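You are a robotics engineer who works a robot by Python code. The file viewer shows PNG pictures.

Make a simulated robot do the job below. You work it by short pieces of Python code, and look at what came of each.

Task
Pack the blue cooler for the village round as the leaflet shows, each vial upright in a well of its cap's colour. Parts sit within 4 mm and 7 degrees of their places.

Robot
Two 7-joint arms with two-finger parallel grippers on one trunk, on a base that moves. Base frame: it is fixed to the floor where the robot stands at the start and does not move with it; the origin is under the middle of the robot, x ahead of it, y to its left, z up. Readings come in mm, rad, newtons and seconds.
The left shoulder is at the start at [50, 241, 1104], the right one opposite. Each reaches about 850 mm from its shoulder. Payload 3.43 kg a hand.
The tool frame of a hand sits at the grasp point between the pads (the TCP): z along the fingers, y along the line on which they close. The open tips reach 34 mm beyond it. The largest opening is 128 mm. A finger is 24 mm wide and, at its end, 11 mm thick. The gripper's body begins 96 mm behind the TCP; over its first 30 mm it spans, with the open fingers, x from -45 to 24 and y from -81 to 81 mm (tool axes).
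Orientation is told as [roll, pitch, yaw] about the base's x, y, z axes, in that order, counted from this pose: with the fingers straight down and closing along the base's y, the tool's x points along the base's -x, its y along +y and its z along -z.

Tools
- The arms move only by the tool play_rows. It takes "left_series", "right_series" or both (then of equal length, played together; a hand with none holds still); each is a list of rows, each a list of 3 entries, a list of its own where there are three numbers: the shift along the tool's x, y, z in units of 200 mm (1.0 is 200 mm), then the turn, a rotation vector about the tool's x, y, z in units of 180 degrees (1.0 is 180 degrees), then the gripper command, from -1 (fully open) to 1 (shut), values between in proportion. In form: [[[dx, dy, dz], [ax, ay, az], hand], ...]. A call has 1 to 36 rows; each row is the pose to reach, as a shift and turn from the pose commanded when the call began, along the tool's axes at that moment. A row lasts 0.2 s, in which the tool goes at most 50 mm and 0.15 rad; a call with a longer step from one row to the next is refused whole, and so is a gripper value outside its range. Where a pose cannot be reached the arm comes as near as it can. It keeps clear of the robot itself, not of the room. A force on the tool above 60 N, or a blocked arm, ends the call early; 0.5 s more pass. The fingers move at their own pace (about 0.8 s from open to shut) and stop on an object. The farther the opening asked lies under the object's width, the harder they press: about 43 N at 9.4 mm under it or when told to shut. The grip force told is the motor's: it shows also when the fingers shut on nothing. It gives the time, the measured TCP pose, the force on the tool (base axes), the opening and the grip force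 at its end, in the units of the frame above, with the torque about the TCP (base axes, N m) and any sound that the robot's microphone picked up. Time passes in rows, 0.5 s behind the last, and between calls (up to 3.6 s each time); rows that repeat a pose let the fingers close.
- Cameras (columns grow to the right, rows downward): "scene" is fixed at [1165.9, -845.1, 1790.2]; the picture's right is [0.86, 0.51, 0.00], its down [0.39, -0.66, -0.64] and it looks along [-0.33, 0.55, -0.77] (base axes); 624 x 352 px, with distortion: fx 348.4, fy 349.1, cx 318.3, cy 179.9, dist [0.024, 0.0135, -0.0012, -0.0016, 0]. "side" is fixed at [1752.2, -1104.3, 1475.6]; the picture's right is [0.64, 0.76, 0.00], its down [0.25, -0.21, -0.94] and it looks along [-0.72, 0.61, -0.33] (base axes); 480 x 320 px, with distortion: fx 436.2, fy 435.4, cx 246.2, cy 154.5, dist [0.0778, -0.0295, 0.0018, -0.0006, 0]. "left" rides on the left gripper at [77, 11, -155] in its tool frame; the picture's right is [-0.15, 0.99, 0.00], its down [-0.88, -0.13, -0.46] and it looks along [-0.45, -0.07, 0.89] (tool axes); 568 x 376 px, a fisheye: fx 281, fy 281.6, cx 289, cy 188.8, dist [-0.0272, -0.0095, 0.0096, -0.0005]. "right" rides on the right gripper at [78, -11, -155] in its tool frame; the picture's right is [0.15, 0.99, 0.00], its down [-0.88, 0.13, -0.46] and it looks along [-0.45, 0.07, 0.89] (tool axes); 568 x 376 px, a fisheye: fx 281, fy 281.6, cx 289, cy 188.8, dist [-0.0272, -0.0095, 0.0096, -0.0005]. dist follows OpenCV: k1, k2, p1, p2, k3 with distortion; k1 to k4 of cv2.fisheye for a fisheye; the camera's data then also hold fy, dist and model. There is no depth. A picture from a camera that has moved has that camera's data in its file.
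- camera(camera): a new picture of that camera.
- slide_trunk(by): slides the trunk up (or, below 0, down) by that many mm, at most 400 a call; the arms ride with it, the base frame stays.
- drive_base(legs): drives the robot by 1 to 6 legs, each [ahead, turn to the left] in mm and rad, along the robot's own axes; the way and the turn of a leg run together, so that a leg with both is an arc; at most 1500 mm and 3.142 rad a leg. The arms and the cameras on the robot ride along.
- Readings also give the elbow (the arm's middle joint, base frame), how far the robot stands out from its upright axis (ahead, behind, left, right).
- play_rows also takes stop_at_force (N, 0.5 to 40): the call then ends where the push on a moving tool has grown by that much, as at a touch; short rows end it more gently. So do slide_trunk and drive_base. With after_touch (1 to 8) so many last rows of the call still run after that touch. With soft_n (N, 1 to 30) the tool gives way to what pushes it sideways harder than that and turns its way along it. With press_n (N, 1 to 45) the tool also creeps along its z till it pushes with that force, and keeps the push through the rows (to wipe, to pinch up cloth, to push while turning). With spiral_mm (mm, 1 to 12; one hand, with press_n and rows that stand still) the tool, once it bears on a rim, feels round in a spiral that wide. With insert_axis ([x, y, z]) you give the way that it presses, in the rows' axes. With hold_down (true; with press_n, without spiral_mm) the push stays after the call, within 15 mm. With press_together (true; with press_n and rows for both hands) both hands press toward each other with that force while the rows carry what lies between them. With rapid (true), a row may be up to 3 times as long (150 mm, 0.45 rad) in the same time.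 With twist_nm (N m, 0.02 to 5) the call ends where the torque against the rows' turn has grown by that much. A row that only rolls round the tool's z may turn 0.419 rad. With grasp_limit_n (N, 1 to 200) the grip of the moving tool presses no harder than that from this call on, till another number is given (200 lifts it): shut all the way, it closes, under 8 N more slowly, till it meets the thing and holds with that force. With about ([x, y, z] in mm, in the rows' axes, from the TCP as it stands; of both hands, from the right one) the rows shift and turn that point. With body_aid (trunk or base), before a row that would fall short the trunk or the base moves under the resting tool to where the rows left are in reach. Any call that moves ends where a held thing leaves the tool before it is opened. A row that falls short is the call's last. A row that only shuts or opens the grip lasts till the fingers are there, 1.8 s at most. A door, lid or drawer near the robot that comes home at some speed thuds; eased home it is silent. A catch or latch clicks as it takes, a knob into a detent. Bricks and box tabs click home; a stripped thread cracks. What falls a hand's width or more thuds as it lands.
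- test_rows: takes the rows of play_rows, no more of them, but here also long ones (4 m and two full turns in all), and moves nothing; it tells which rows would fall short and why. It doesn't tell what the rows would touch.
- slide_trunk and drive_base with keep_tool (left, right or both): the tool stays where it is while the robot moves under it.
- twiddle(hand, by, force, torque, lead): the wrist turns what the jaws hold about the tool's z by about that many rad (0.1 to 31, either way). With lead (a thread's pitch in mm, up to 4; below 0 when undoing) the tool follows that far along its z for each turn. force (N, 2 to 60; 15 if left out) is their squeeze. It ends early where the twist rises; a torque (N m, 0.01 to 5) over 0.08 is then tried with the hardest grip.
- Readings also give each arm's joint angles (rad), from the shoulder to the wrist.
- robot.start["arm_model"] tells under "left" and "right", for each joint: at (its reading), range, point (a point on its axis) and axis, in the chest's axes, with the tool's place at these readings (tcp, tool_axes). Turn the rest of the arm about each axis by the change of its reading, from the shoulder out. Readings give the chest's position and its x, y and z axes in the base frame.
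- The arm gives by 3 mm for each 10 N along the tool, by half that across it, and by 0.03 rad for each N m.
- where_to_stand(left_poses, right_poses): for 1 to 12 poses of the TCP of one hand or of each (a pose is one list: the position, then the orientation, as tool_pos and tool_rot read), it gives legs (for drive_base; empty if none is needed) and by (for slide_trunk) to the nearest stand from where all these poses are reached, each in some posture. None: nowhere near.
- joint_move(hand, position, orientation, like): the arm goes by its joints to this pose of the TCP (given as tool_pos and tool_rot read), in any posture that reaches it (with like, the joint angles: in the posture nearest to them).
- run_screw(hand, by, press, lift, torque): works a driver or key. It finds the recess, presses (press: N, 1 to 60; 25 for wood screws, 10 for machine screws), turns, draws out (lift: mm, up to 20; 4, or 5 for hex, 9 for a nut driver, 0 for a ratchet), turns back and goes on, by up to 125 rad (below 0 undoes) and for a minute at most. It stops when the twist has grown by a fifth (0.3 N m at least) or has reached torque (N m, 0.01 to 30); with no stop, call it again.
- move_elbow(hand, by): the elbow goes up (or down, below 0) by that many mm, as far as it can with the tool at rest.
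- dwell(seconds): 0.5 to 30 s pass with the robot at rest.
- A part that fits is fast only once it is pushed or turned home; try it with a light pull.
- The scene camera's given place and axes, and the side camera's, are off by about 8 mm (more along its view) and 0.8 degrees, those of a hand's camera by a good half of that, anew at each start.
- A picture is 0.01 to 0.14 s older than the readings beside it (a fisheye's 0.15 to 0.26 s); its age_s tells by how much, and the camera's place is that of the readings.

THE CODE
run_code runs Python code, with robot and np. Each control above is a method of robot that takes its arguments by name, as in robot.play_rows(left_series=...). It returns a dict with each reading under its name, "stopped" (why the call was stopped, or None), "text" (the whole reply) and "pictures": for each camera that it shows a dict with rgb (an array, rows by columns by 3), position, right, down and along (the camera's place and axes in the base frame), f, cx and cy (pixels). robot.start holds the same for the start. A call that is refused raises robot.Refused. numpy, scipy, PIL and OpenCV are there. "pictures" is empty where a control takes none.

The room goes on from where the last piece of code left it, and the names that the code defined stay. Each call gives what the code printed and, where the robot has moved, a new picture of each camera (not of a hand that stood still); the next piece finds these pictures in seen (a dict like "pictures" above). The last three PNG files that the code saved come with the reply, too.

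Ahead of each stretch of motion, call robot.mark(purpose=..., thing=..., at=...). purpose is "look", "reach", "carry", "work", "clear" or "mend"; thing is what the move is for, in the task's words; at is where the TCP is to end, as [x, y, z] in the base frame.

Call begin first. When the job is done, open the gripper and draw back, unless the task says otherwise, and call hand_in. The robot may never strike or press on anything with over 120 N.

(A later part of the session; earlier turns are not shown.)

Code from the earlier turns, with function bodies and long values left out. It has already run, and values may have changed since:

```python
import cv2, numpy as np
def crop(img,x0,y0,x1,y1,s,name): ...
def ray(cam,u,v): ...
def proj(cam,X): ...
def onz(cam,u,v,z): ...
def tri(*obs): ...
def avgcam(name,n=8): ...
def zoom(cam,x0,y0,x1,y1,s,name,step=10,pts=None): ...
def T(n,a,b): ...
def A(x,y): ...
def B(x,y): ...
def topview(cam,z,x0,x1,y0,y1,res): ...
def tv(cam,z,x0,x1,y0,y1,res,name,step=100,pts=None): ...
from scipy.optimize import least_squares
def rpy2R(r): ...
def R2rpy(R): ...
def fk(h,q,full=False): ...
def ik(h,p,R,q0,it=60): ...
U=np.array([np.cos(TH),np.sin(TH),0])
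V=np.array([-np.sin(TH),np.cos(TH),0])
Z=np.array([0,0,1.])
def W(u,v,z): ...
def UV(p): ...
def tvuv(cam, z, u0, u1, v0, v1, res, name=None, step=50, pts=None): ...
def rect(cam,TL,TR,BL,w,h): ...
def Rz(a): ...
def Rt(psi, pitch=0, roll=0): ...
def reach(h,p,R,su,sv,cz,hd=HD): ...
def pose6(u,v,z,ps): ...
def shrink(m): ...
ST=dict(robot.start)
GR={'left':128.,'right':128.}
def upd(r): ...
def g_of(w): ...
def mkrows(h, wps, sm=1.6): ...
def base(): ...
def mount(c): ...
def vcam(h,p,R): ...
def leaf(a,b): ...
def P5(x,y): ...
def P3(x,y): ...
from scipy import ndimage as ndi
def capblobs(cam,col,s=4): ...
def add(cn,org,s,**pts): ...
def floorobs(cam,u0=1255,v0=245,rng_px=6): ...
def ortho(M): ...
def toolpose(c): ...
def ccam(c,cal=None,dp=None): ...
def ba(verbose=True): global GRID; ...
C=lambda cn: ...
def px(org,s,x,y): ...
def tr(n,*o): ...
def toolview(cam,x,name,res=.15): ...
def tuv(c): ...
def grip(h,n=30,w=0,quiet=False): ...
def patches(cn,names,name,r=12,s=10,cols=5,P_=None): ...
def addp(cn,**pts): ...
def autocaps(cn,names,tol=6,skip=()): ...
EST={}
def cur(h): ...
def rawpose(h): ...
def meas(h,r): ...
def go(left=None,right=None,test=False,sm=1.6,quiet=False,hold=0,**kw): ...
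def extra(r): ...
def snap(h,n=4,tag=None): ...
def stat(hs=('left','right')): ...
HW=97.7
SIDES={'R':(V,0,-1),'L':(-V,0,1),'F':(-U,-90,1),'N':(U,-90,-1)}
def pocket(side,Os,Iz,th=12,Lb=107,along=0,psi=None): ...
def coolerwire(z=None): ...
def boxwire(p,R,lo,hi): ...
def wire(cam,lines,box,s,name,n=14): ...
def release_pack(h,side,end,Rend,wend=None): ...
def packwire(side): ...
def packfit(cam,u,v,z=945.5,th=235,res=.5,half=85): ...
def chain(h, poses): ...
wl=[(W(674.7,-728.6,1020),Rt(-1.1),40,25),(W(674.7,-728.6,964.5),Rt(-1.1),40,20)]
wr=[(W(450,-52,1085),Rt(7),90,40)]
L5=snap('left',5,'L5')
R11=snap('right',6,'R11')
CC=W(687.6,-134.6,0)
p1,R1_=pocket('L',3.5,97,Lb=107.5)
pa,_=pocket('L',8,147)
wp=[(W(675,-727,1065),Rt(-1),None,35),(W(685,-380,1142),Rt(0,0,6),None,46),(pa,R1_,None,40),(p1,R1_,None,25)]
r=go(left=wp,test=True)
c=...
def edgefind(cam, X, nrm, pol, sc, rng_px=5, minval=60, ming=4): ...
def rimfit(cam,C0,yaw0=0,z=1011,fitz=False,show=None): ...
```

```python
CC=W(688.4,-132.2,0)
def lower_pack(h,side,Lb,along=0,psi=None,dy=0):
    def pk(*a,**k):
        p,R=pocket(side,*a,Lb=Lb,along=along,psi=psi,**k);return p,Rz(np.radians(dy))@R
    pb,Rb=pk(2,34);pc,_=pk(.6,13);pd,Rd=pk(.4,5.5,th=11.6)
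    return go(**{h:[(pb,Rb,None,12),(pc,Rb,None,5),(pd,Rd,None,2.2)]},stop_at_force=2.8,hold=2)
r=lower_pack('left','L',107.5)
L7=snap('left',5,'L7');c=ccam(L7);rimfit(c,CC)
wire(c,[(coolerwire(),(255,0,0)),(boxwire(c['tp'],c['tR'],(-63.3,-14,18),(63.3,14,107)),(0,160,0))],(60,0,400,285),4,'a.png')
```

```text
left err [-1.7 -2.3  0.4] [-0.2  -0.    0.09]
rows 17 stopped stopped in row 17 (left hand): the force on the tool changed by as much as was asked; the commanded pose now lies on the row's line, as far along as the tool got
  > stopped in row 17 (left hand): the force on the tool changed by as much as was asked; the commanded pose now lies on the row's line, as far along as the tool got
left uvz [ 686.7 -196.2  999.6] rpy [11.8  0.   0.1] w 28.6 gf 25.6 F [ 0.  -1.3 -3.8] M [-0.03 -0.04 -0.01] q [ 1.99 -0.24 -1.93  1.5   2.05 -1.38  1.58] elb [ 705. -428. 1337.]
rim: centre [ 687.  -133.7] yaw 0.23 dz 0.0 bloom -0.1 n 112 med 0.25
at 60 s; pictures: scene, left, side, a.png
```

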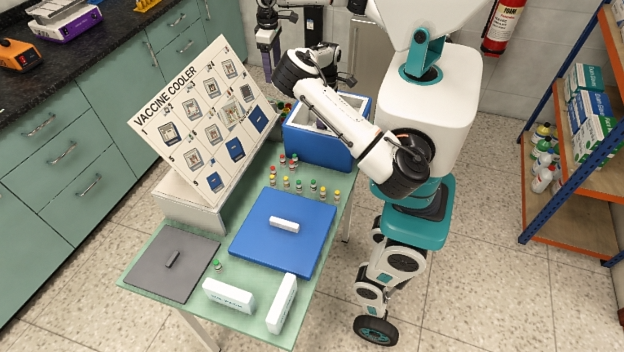

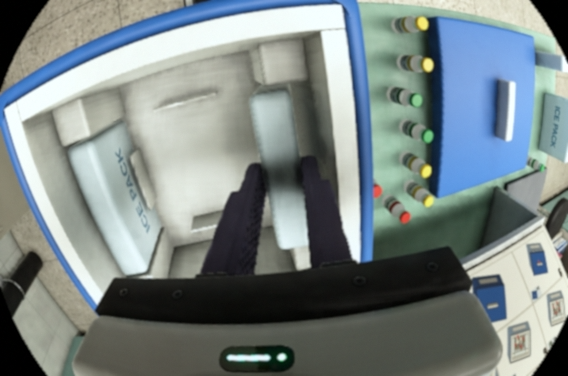

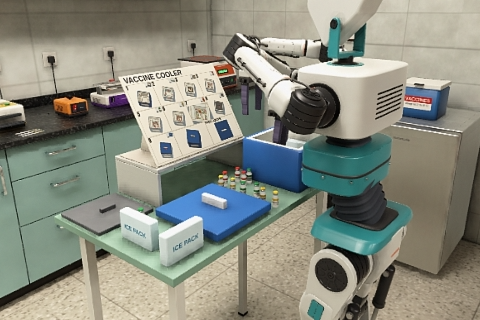

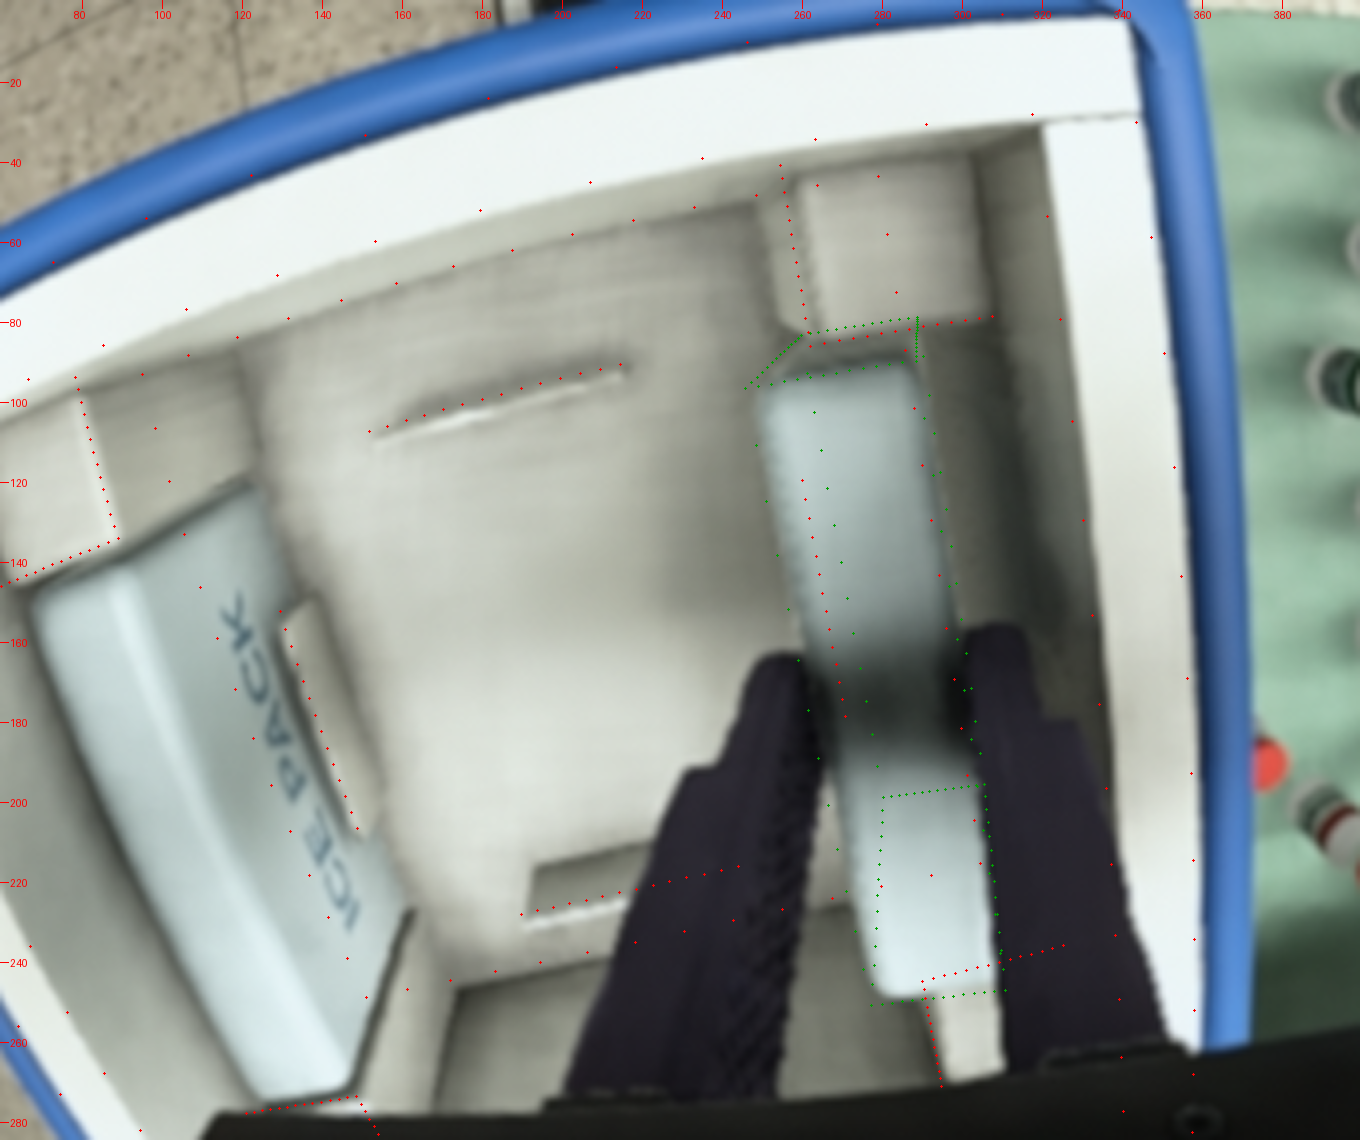

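```python
def open_pack(h,side):
    p,R=cur(h);n=SIDES[side][0]
    r=upd(robot.play_rows(**{h+'_series':[[list(map(float,R.T@(-1.5*n)/200)),[0,0,0],g_of(33.5)]]*2}));GR[h]=33.5
    EST[h]=(p-1.5*n,R);stat([h]);extra(r);p=p-1.5*n
    return [(p-16*R[:,2],R,None,7),(p-62*R[:,2]+8*Z,R,None,28)]
robot.mark(purpose='clear',thing='ice pack at the left wall',at=list(map(float,W(687,-183,1068))))
wp=open_pack('left','L')
robot.mark(purpose='reach',thing='third ice pack',at=list(map(float,W(646.1,-786.8,964.5))))
wp+=[(W(675,-330,1085),Rt(0,0,6),40,46),(W(646.1,-786.8,1030),Rt(-1.5),40,46),(W(646.1,-786.8,1005),Rt(-1.5),40,25)]
r=go(left=wp,test=True)
if 'every row' in r['text']:
    go(left=wp)
    L8=snap('left',5,'L8');c=ccam(L8)
    print(packfit(c,660,-786,th=225),packfit(c,778,-758,th=225))
    tvuv(c,945.5,540,820,-860,-660,.25,'a.png',20,[(646.1,-786.8)])
    zoom(avgcam('scene',3),270,75,390,185,8,'b.png')
```

```text
left uvz [ 686.7 -194.7  999.6] rpy [11.8  0.   0.1] w 36.4 gf 0.2 F [ 1.  -0.8  0.9] M [-0.04 -0.02  0.01] q [ 1.99 -0.25 -1.93  1.49  2.05 -1.38  1.58] elb [ 703. -426. 1337.]
test rows 21 every row is in reach
left err [-0.3  0.  -0.2] [ 0.22 -0.18 -0.07]
rows 21 stopped None
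left uvz [ 646.  -786.8 1004.9] rpy [-0.1  0.1 -1.5] w 39.4 gf 0.0 F [-0.9 -0.  -0.4] M [-0.01  0.04 -0.02] q [ 2.11  1.54 -2.08  1.75  1.6  -1.61  0.19] elb [ 944. -832. 1232.]
(659.8, -786.2, 169.5, 169.5, 90.0) (776.2, -761.8, 25.5, 123.5, 90.0)
at 65 s; pictures: scene, left, side, a.png, b.png
```

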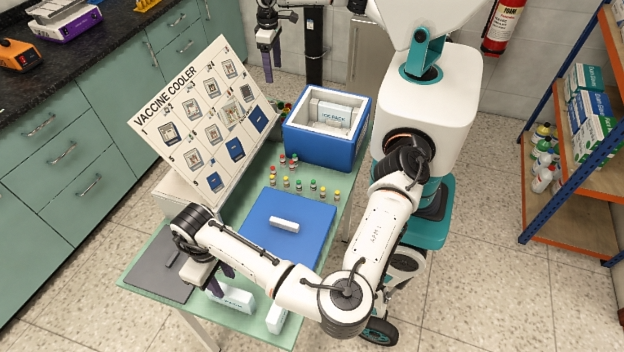

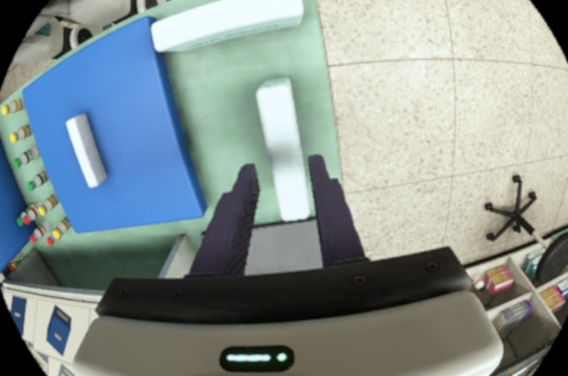

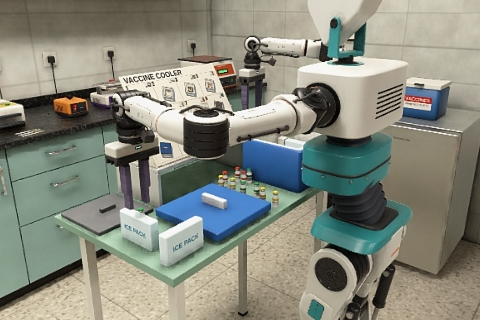

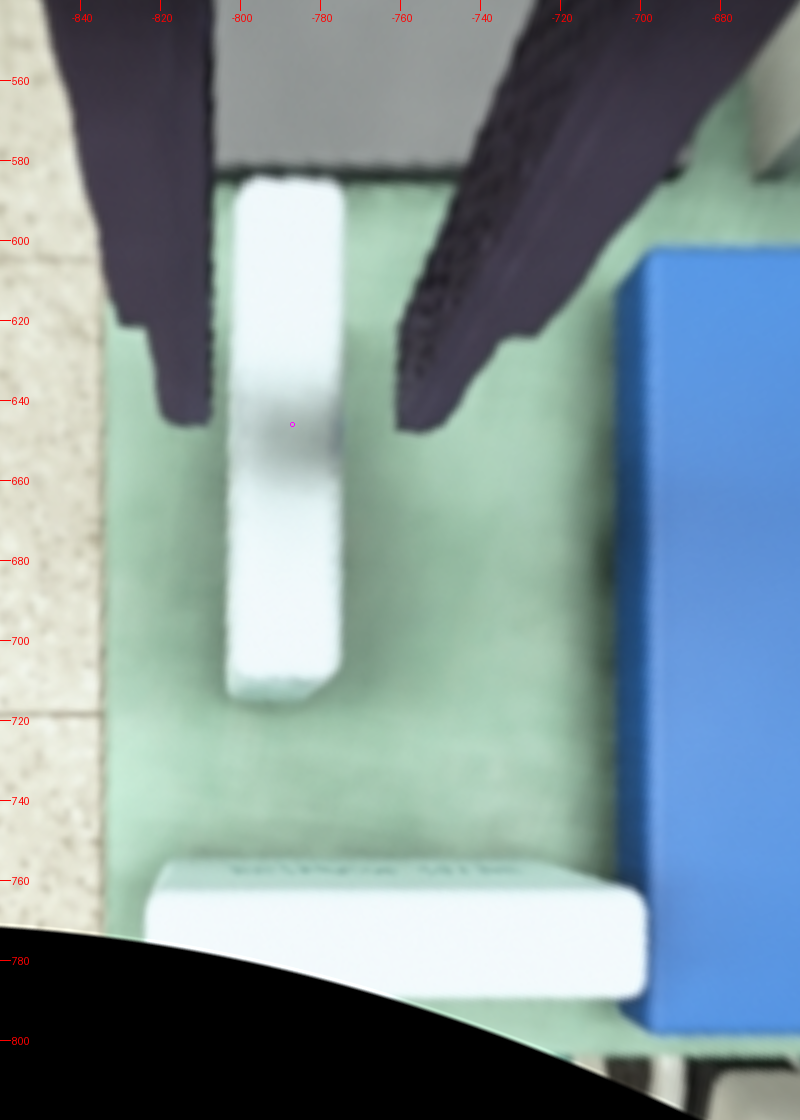

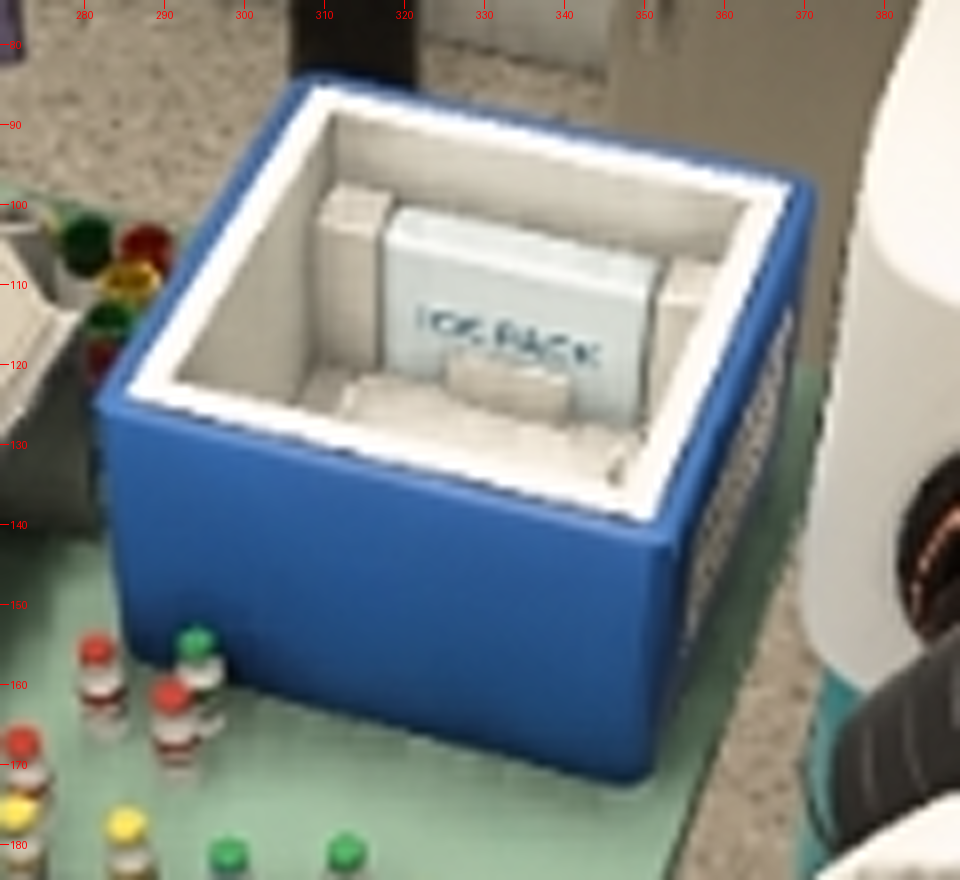

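```python
go(left=[(W(646.6,-788.4,964.5),Rt(-1),40,20)])
grip('left',30)
L9=snap('left',4,'L9');c=ccam(L9)
wire(c,[(boxwire(c['tp'],c['tR'],(-63.3,-14,18),(63.3,14,107)),(0,160,0))],(200,50,380,285),4,'a.png')
CC=W(687.6,-133.5,0)
p1,R1_=pocket('F',3.5,97,Lb=107);pa,_=pocket('F',14,147)
wp=[(W(650,-785,1060),Rt(-1),None,35),(W(670,-400,1142),Rt(-60,0,4),None,46),(pa,R1_,None,40),(p1,R1_,None,25)]
r=go(left=wp,test=True)
```

```text
left err [ 0.3 -0.1  1.6] [ 0.06 -0.06  0.01]
rows 4 stopped None
left uvz [ 646.8 -788.5  965.3] rpy [-0.  0. -1.] w 39.4 gf 0.2 F [-0.1 -0.5  0.2] M [0.02 0.02 0.  ] q [ 2.03  1.54 -2.11  1.74  1.57 -1.48  0.2 ] elb [ 942. -831. 1225.]
left uvz [ 646.8 -788.5  965.3] rpy [-0.  0. -1.] w 28.3 gf 25.5 F [ 1.6 -0.2 -0.2] M [-0.02  0.01  0.01] q [ 2.03  1.54 -2.11  1.76  1.56 -1.48  0.2 ] elb [ 944. -834. 1225.]
test rows 22 every row is in reach
at 68 s; pictures: scene, left, side, a.png
```

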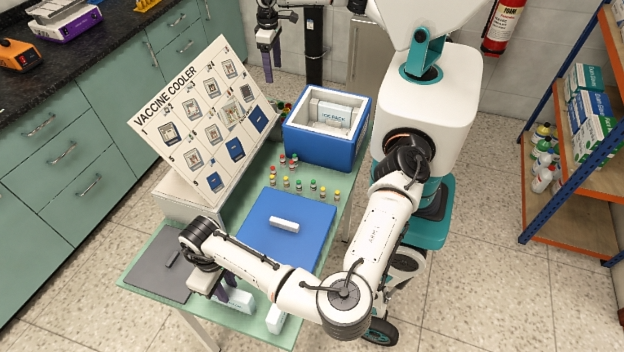

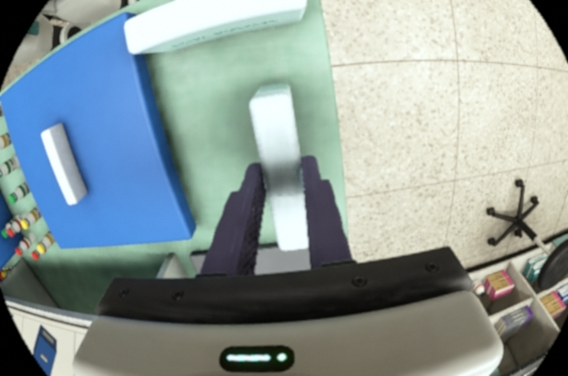

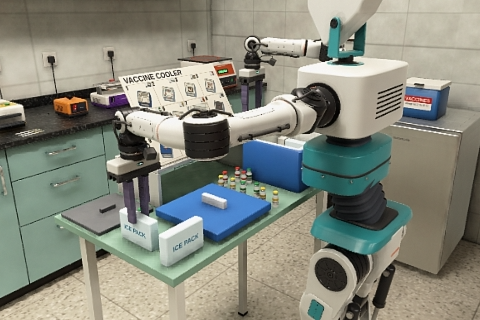

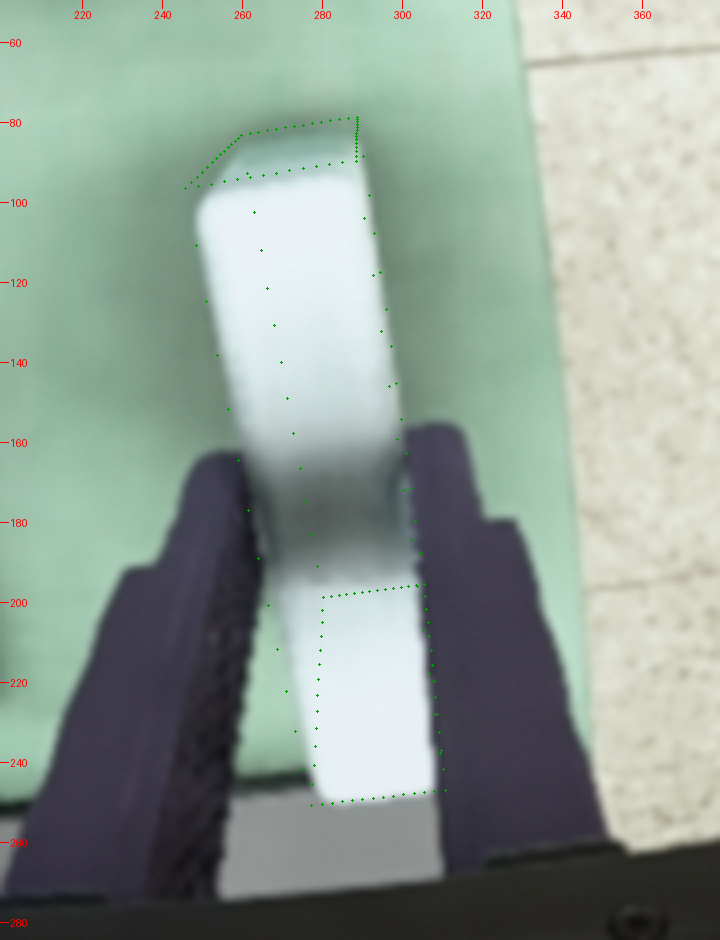

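```python
robot.mark(purpose='carry',thing='ice pack to the far wall of the cooler',at=list(map(float,pocket('F',.5,6)[0])))
go(left=wp)
L10=snap('left',5,'L10');c=ccam(L10);CCn,yw=rimfit(c,CC);rimfit(c,CC,fitz=True);CC=CCn
wire(c,[(coolerwire(),(255,0,0)),(boxwire(c['tp'],c['tR'],(-64,-14,18),(62.6,14,107)),(0,160,0))],(60,0,400,285),4,'a.png')
```

```text
left err [ 0.6  1.8 -3.2] [-0.06  0.09  0.13]
rows 22 stopped None
left uvz [ 630.2 -131.7 1086.9] rpy [ 12.1   0.1 -89.9] w 28.3 gf 25.5 F [-0.1 -0.2 -3.4] M [ 0.01 -0.02 -0.01] q [ 2.03 -0.24 -1.73  1.36  1.86 -1.42 -0.01] elb [ 706. -430. 1353.]
rim: centre [ 686.7 -131. ] yaw 0.27 dz -0.0 bloom -0.0 n 146 med 0.03
rim: centre [ 686.7 -131. ] yaw 0.28 dz -0.1 bloom -0.0 n 146 med 0.05
at 73 s; pictures: scene, left, side, a.png
```

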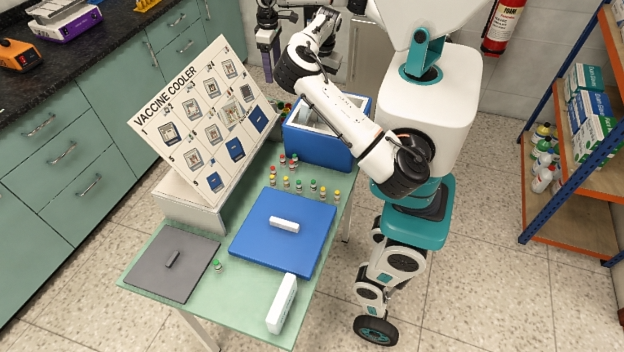

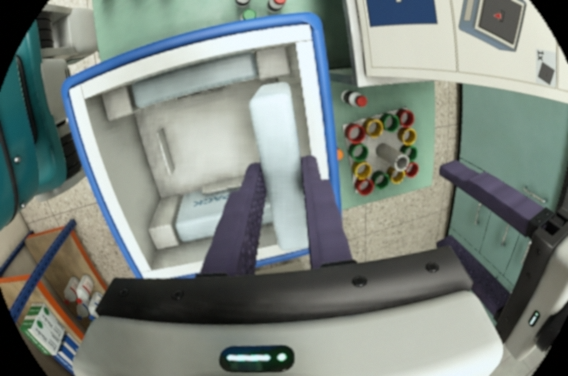

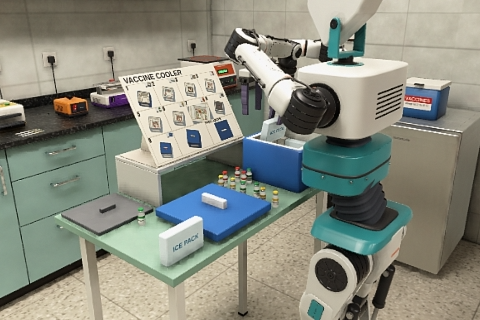

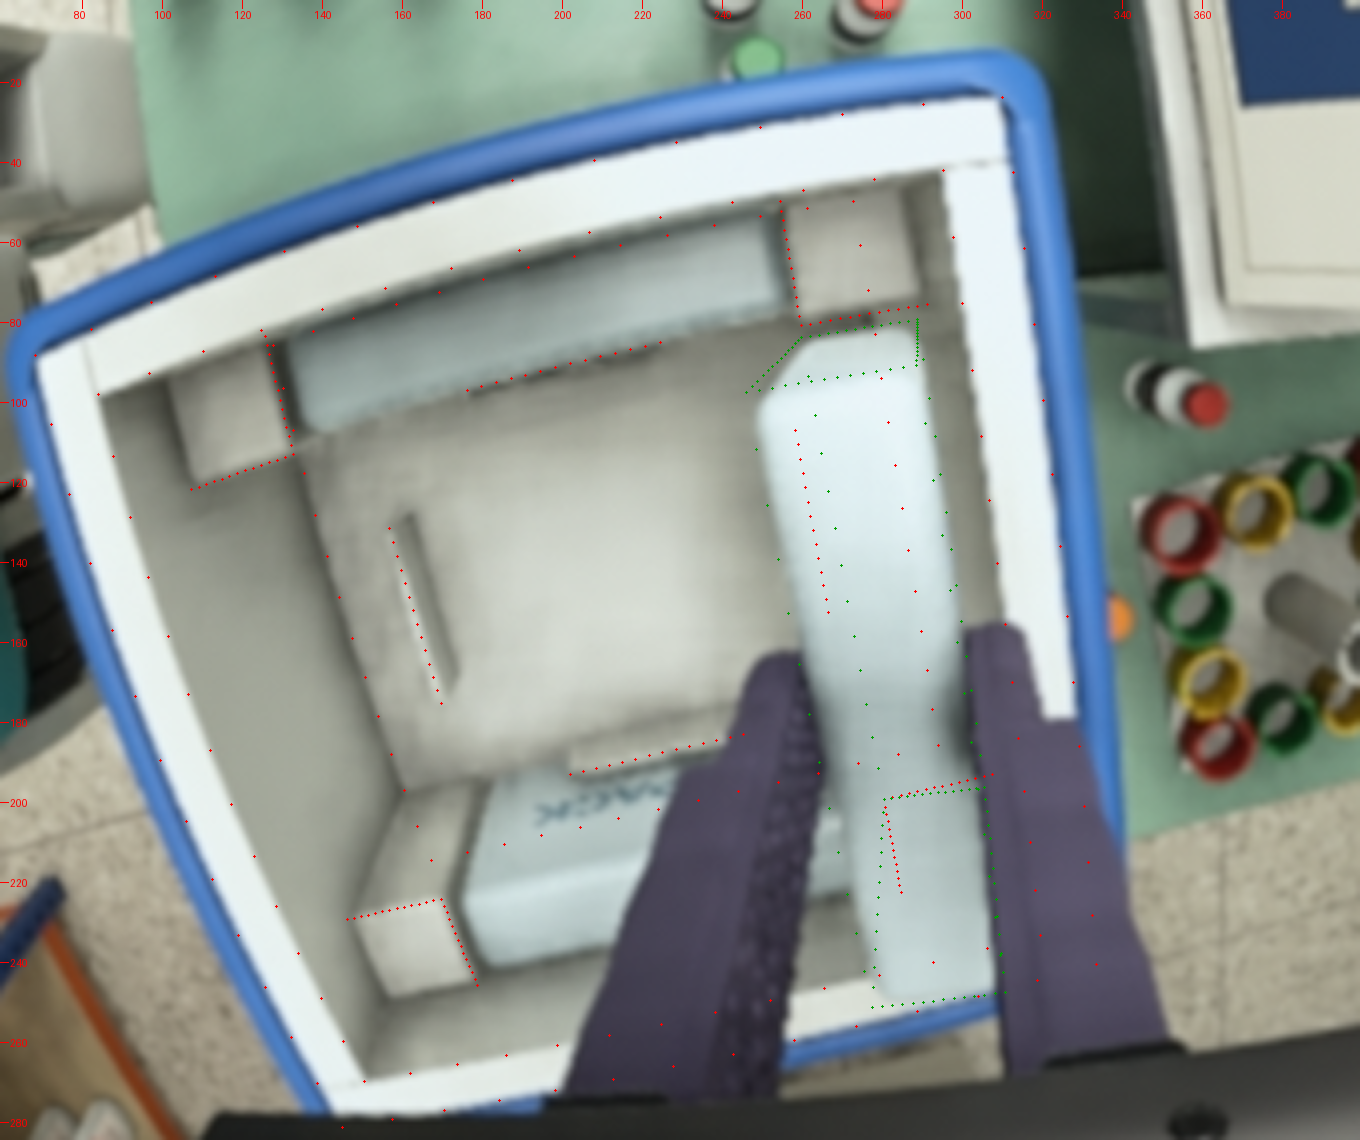

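```python
r=lower_pack('left','F',106.5,along=-.7,dy=.25)
L11=snap('left',4,'L11');c=ccam(L11);rimfit(c,CC)
wire(c,[(coolerwire(),(255,0,0)),(boxwire(c['tp'],c['tR'],(-64,-14,18),(62.6,14,107)),(0,160,0))],(160,0,400,285),4,'a.png')
```

```text
left err [ 1.  -0.8 17.4] [-0.11  0.49 -0.13]
rows 17 stopped stopped in row 10 (left hand): the force on the tool changed by as much as was asked; the commanded pose now lies on the row's line, as far along as the tool got
  > stopped in row 10 (left hand): the force on the tool changed by as much as was asked; the commanded pose now lies on the row's line, as far along as the tool got
left uvz [ 625.8 -132.4 1015.6] rpy [ 12.1   0.1 -89.9] w 28.3 gf 26.0 F [-0.  -0.7 -2.7] M [-0.09 -0.01  0.04] q [ 1.92 -0.26 -1.84  1.4   1.76 -1.3   0.05] elb [ 695. -424. 1319.]
rim: centre [ 687.4 -131. ] yaw 0.22 dz 0.0 bloom -0.1 n 119 med 0.25
at 77 s; pictures: scene, left, side, a.png
```

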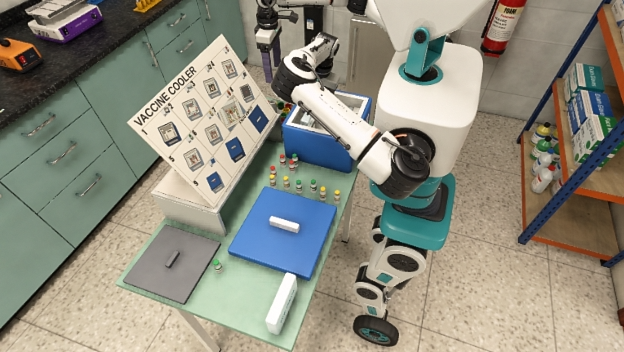

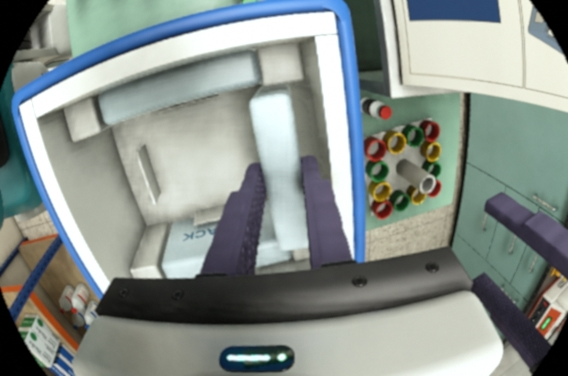

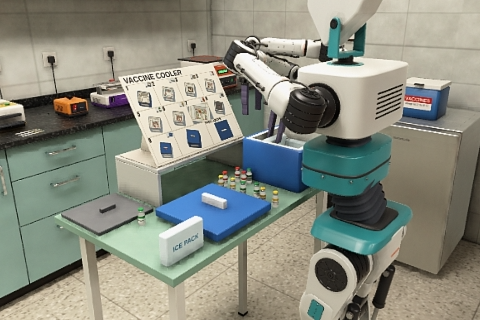

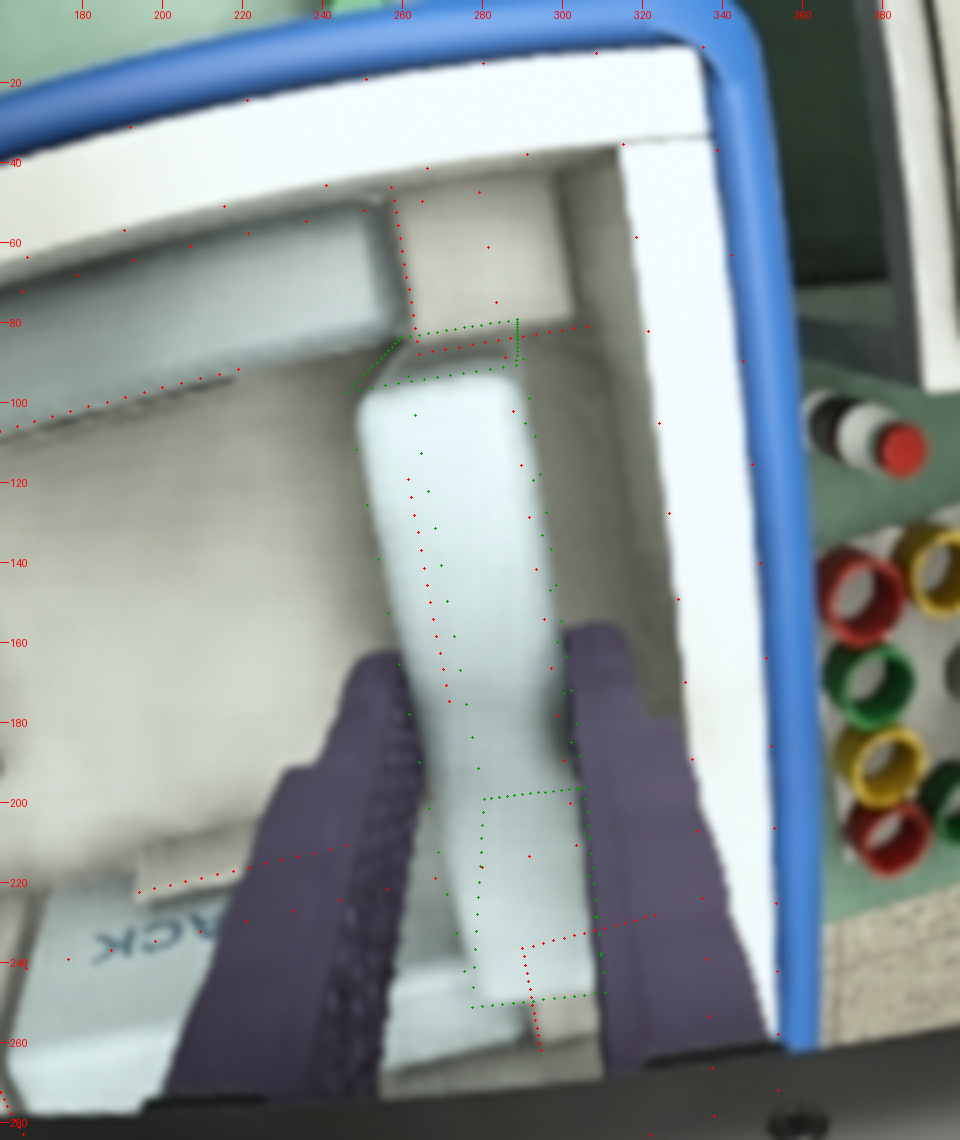

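```python
CC=W(687.3,-131,0)
def pk(side,*a,dy=.25,**k):
    p,R=pocket(side,*a,**k);return p,Rz(np.radians(dy))@R
pc,Rc=pk('F',.6,13,Lb=106.5,along=-.7);pd,Rd=pk('F',.4,5.5,th=11.6,Lb=106.5,along=-.7)
r=go(left=[(pc,Rc,None,4),(pd,Rd,None,2.2)],stop_at_force=3.5,hold=2)
```

```text
left err [-0.4 -1.9 16.8] [-0.23  0.32 -0.01]
rows 10 stopped stopped in row 3 (left hand): the force on the tool changed by as much as was asked; the commanded pose now lies on the row's line, as far along as the tool got
  > stopped in row 3 (left hand): the force on the tool changed by as much as was asked; the commanded pose now lies on the row's line, as far along as the tool got
left uvz [ 625.  -133.6 1015. ] rpy [ 11.9   0.2 -89.8] w 28.3 gf 25.7 F [ 0.8 -2.4 -2.7] M [-0.06 -0.04 -0.02] q [ 1.92 -0.26 -1.84  1.39  1.76 -1.31  0.05] elb [ 699. -424. 1319.]
at 78 s; pictures: scene, side
```

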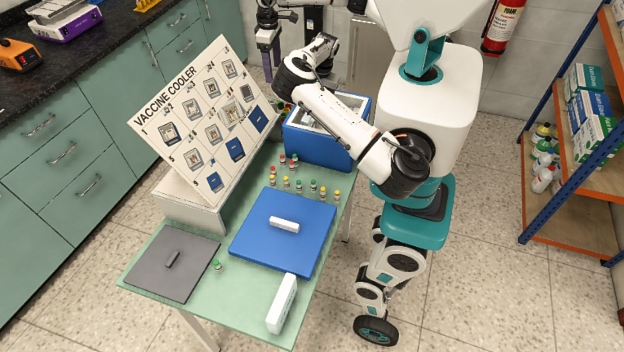

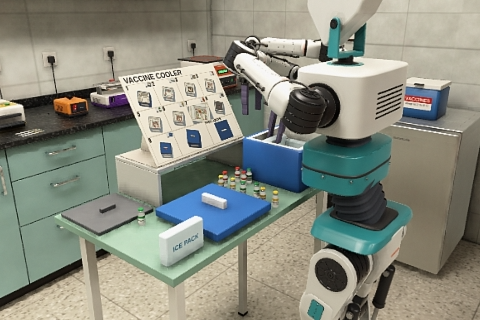

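```python
L12=snap('left',8,'L12');c=ccam(L12);rimfit(c,CC,fitz=True)
zoom(c,215,40,345,170,9,'a.png');zoom(c,215,165,345,285,9,'b.png')
Rw=snap('right',4);zoom(Rw,270,0,568,150,4,'c.png')
print(ST['text'])
d=np.abs(L12['rgb'].astype(float)-L9['rgb']).mean(2)
```

```text
rim: centre [ 686.5 -132.1] yaw 0.28 dz 0.9 bloom -0.1 n 119 med 0.05
time: 77.9
left_tool_pos: [639.0, -11.9, 1015.0]
left_tool_rot: [0.208, 0.004, 1.767]
left_contact_force: [1.2, -2.2, -2.7]
left_moment: [-0.05, -0.05, -0.02]
left_grip_width: 28.3
left_grasp_force: 25.7
left_joint angles: [1.918, -0.258, -1.84, 1.393, 1.763, -1.307, 0.047]
left_elbow: [767.4, -282.3, 1318.8]
right_tool_pos: [451.9, 34.7, 1084.6]
right_tool_rot: [0.001, -0.004, -2.824]
right_contact_force: [0.3, 0.2, 0.4]
right_moment: [-0.01, 0.02, 0.0]
right_grip_width: 89.5
right_grasp_force: 0.1
right_joint angles: [1.834, 0.52, -1.724, 1.126, -1.356, 1.644, -2.679]
right_elbow: [682.7, 232.1, 1292.5]
left joints allow a turn about the tool's z of: [2.967, -1.396]
trunk travel left (down, up): [-395.0, 6.0]
robot x, y, heading: [1063.3, -82.8, -2.957]
stands out: [626.0, 280.0, 303.0, 444.0]
chest position: [1061.6, -81.2, 1224.0]
chest axes: [[-0.9836, -0.1805, -0.0002], [0.1805, -0.9836, -0.0003], [-0.0001, -0.0003, 1.0]]
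stopped in row 3 (left hand): the force on the tool changed by as much as was asked; the commanded pose now lies on the row's line, as far along as the tool got
at 78 s; pictures: a.png, b.png, c.png
```

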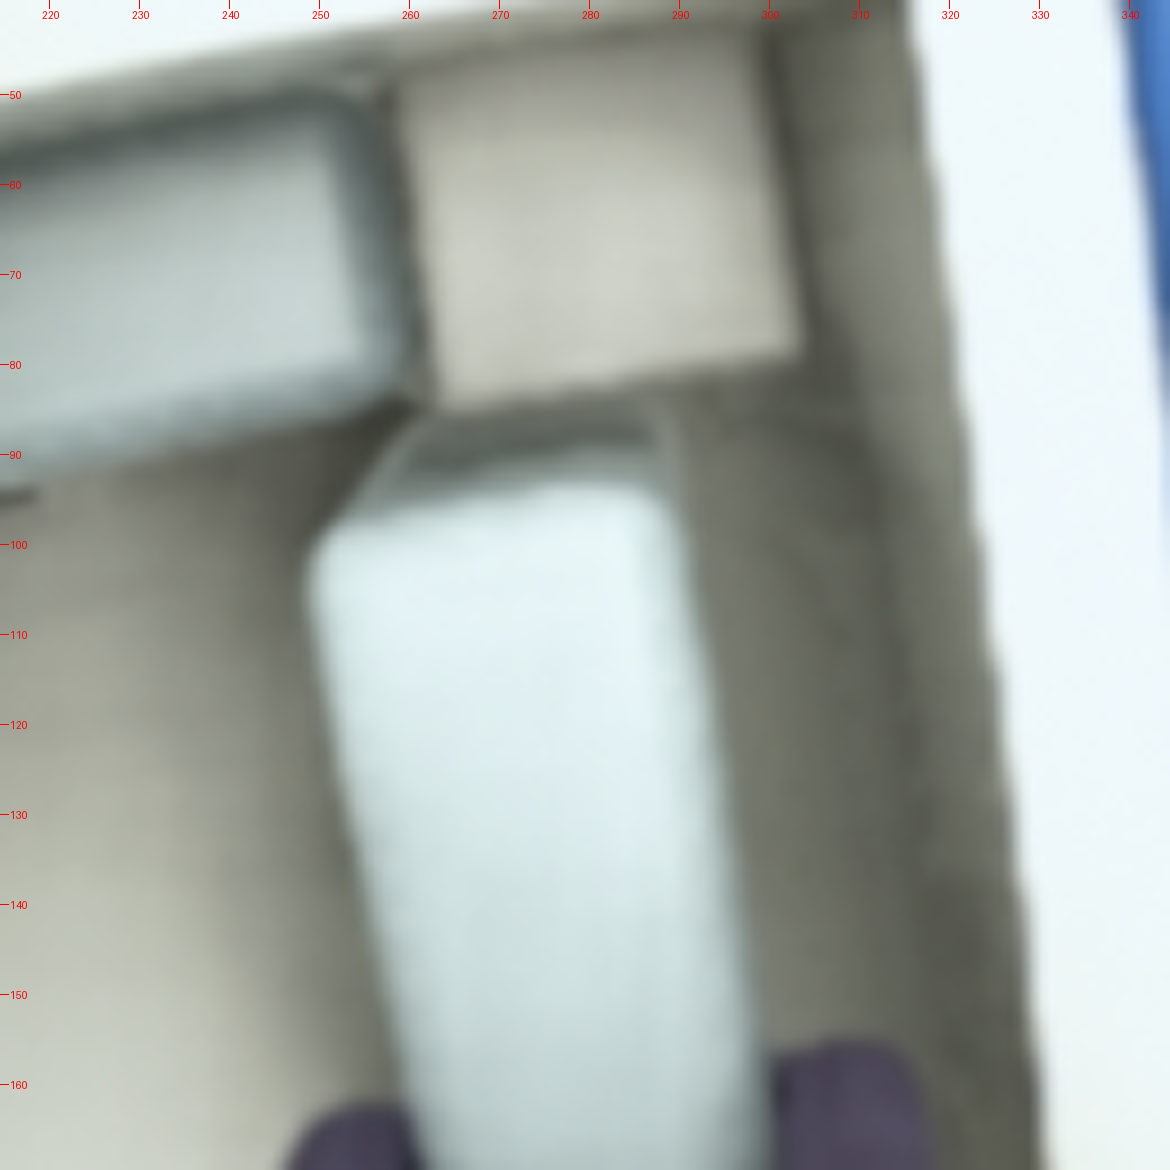

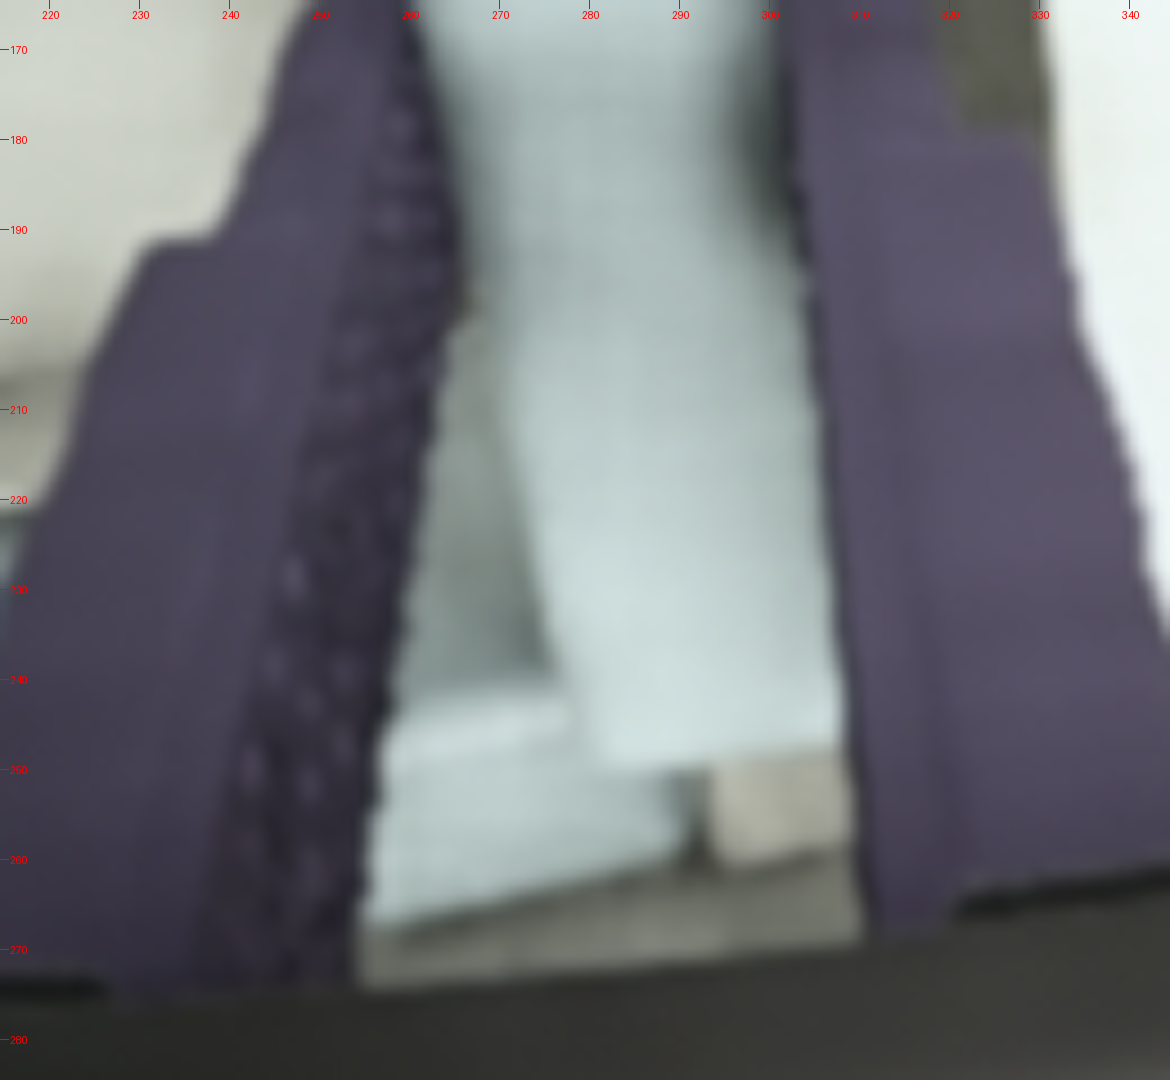

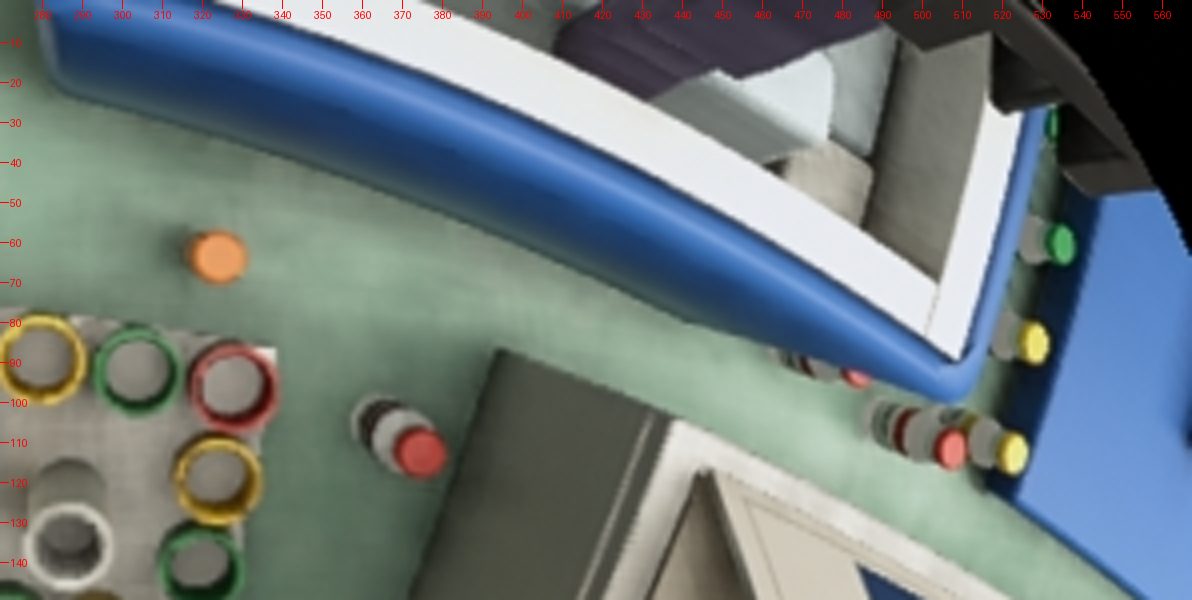

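```python
c=ccam(L12)
tvuv(c,974,570,800,-250,-20,.2,'a.png',10)
tvuv(ccam(L10),974,570,800,-250,-20,.2,'b.png',10)
p,R=c['tp'],c['tR']
def ontool(cam,x,y,zt):
    o,d=ray(cam,x,y);o=cam['tR'].T@(o-cam['tp']);d=cam['tR'].T@d;return (o+d*(zt-o[2])/d[2]).round(1)
print(ontool(c,295,249,19),ontool(c,270,94.5,19),ontool(c,274,85,105))
print(UV(p+R@np.array([-64,14,18])),UV(p+R@np.array([-64,-14,18])),UV(p+R@np.array([0,14,107])),UV(p+R@np.array([0,-14,107])))
```

```text
[-64.3   0.7  19. ] [61.9  1.7 19. ] [ 59.6  -0.7 105. ]
[ 607.3  -69.7 1000. ] [634.7 -69.6 994.2] [ 589.2 -134.2  913.2] [ 616.6 -134.1  907.4]
at 78 s; pictures: a.png, b.png
```

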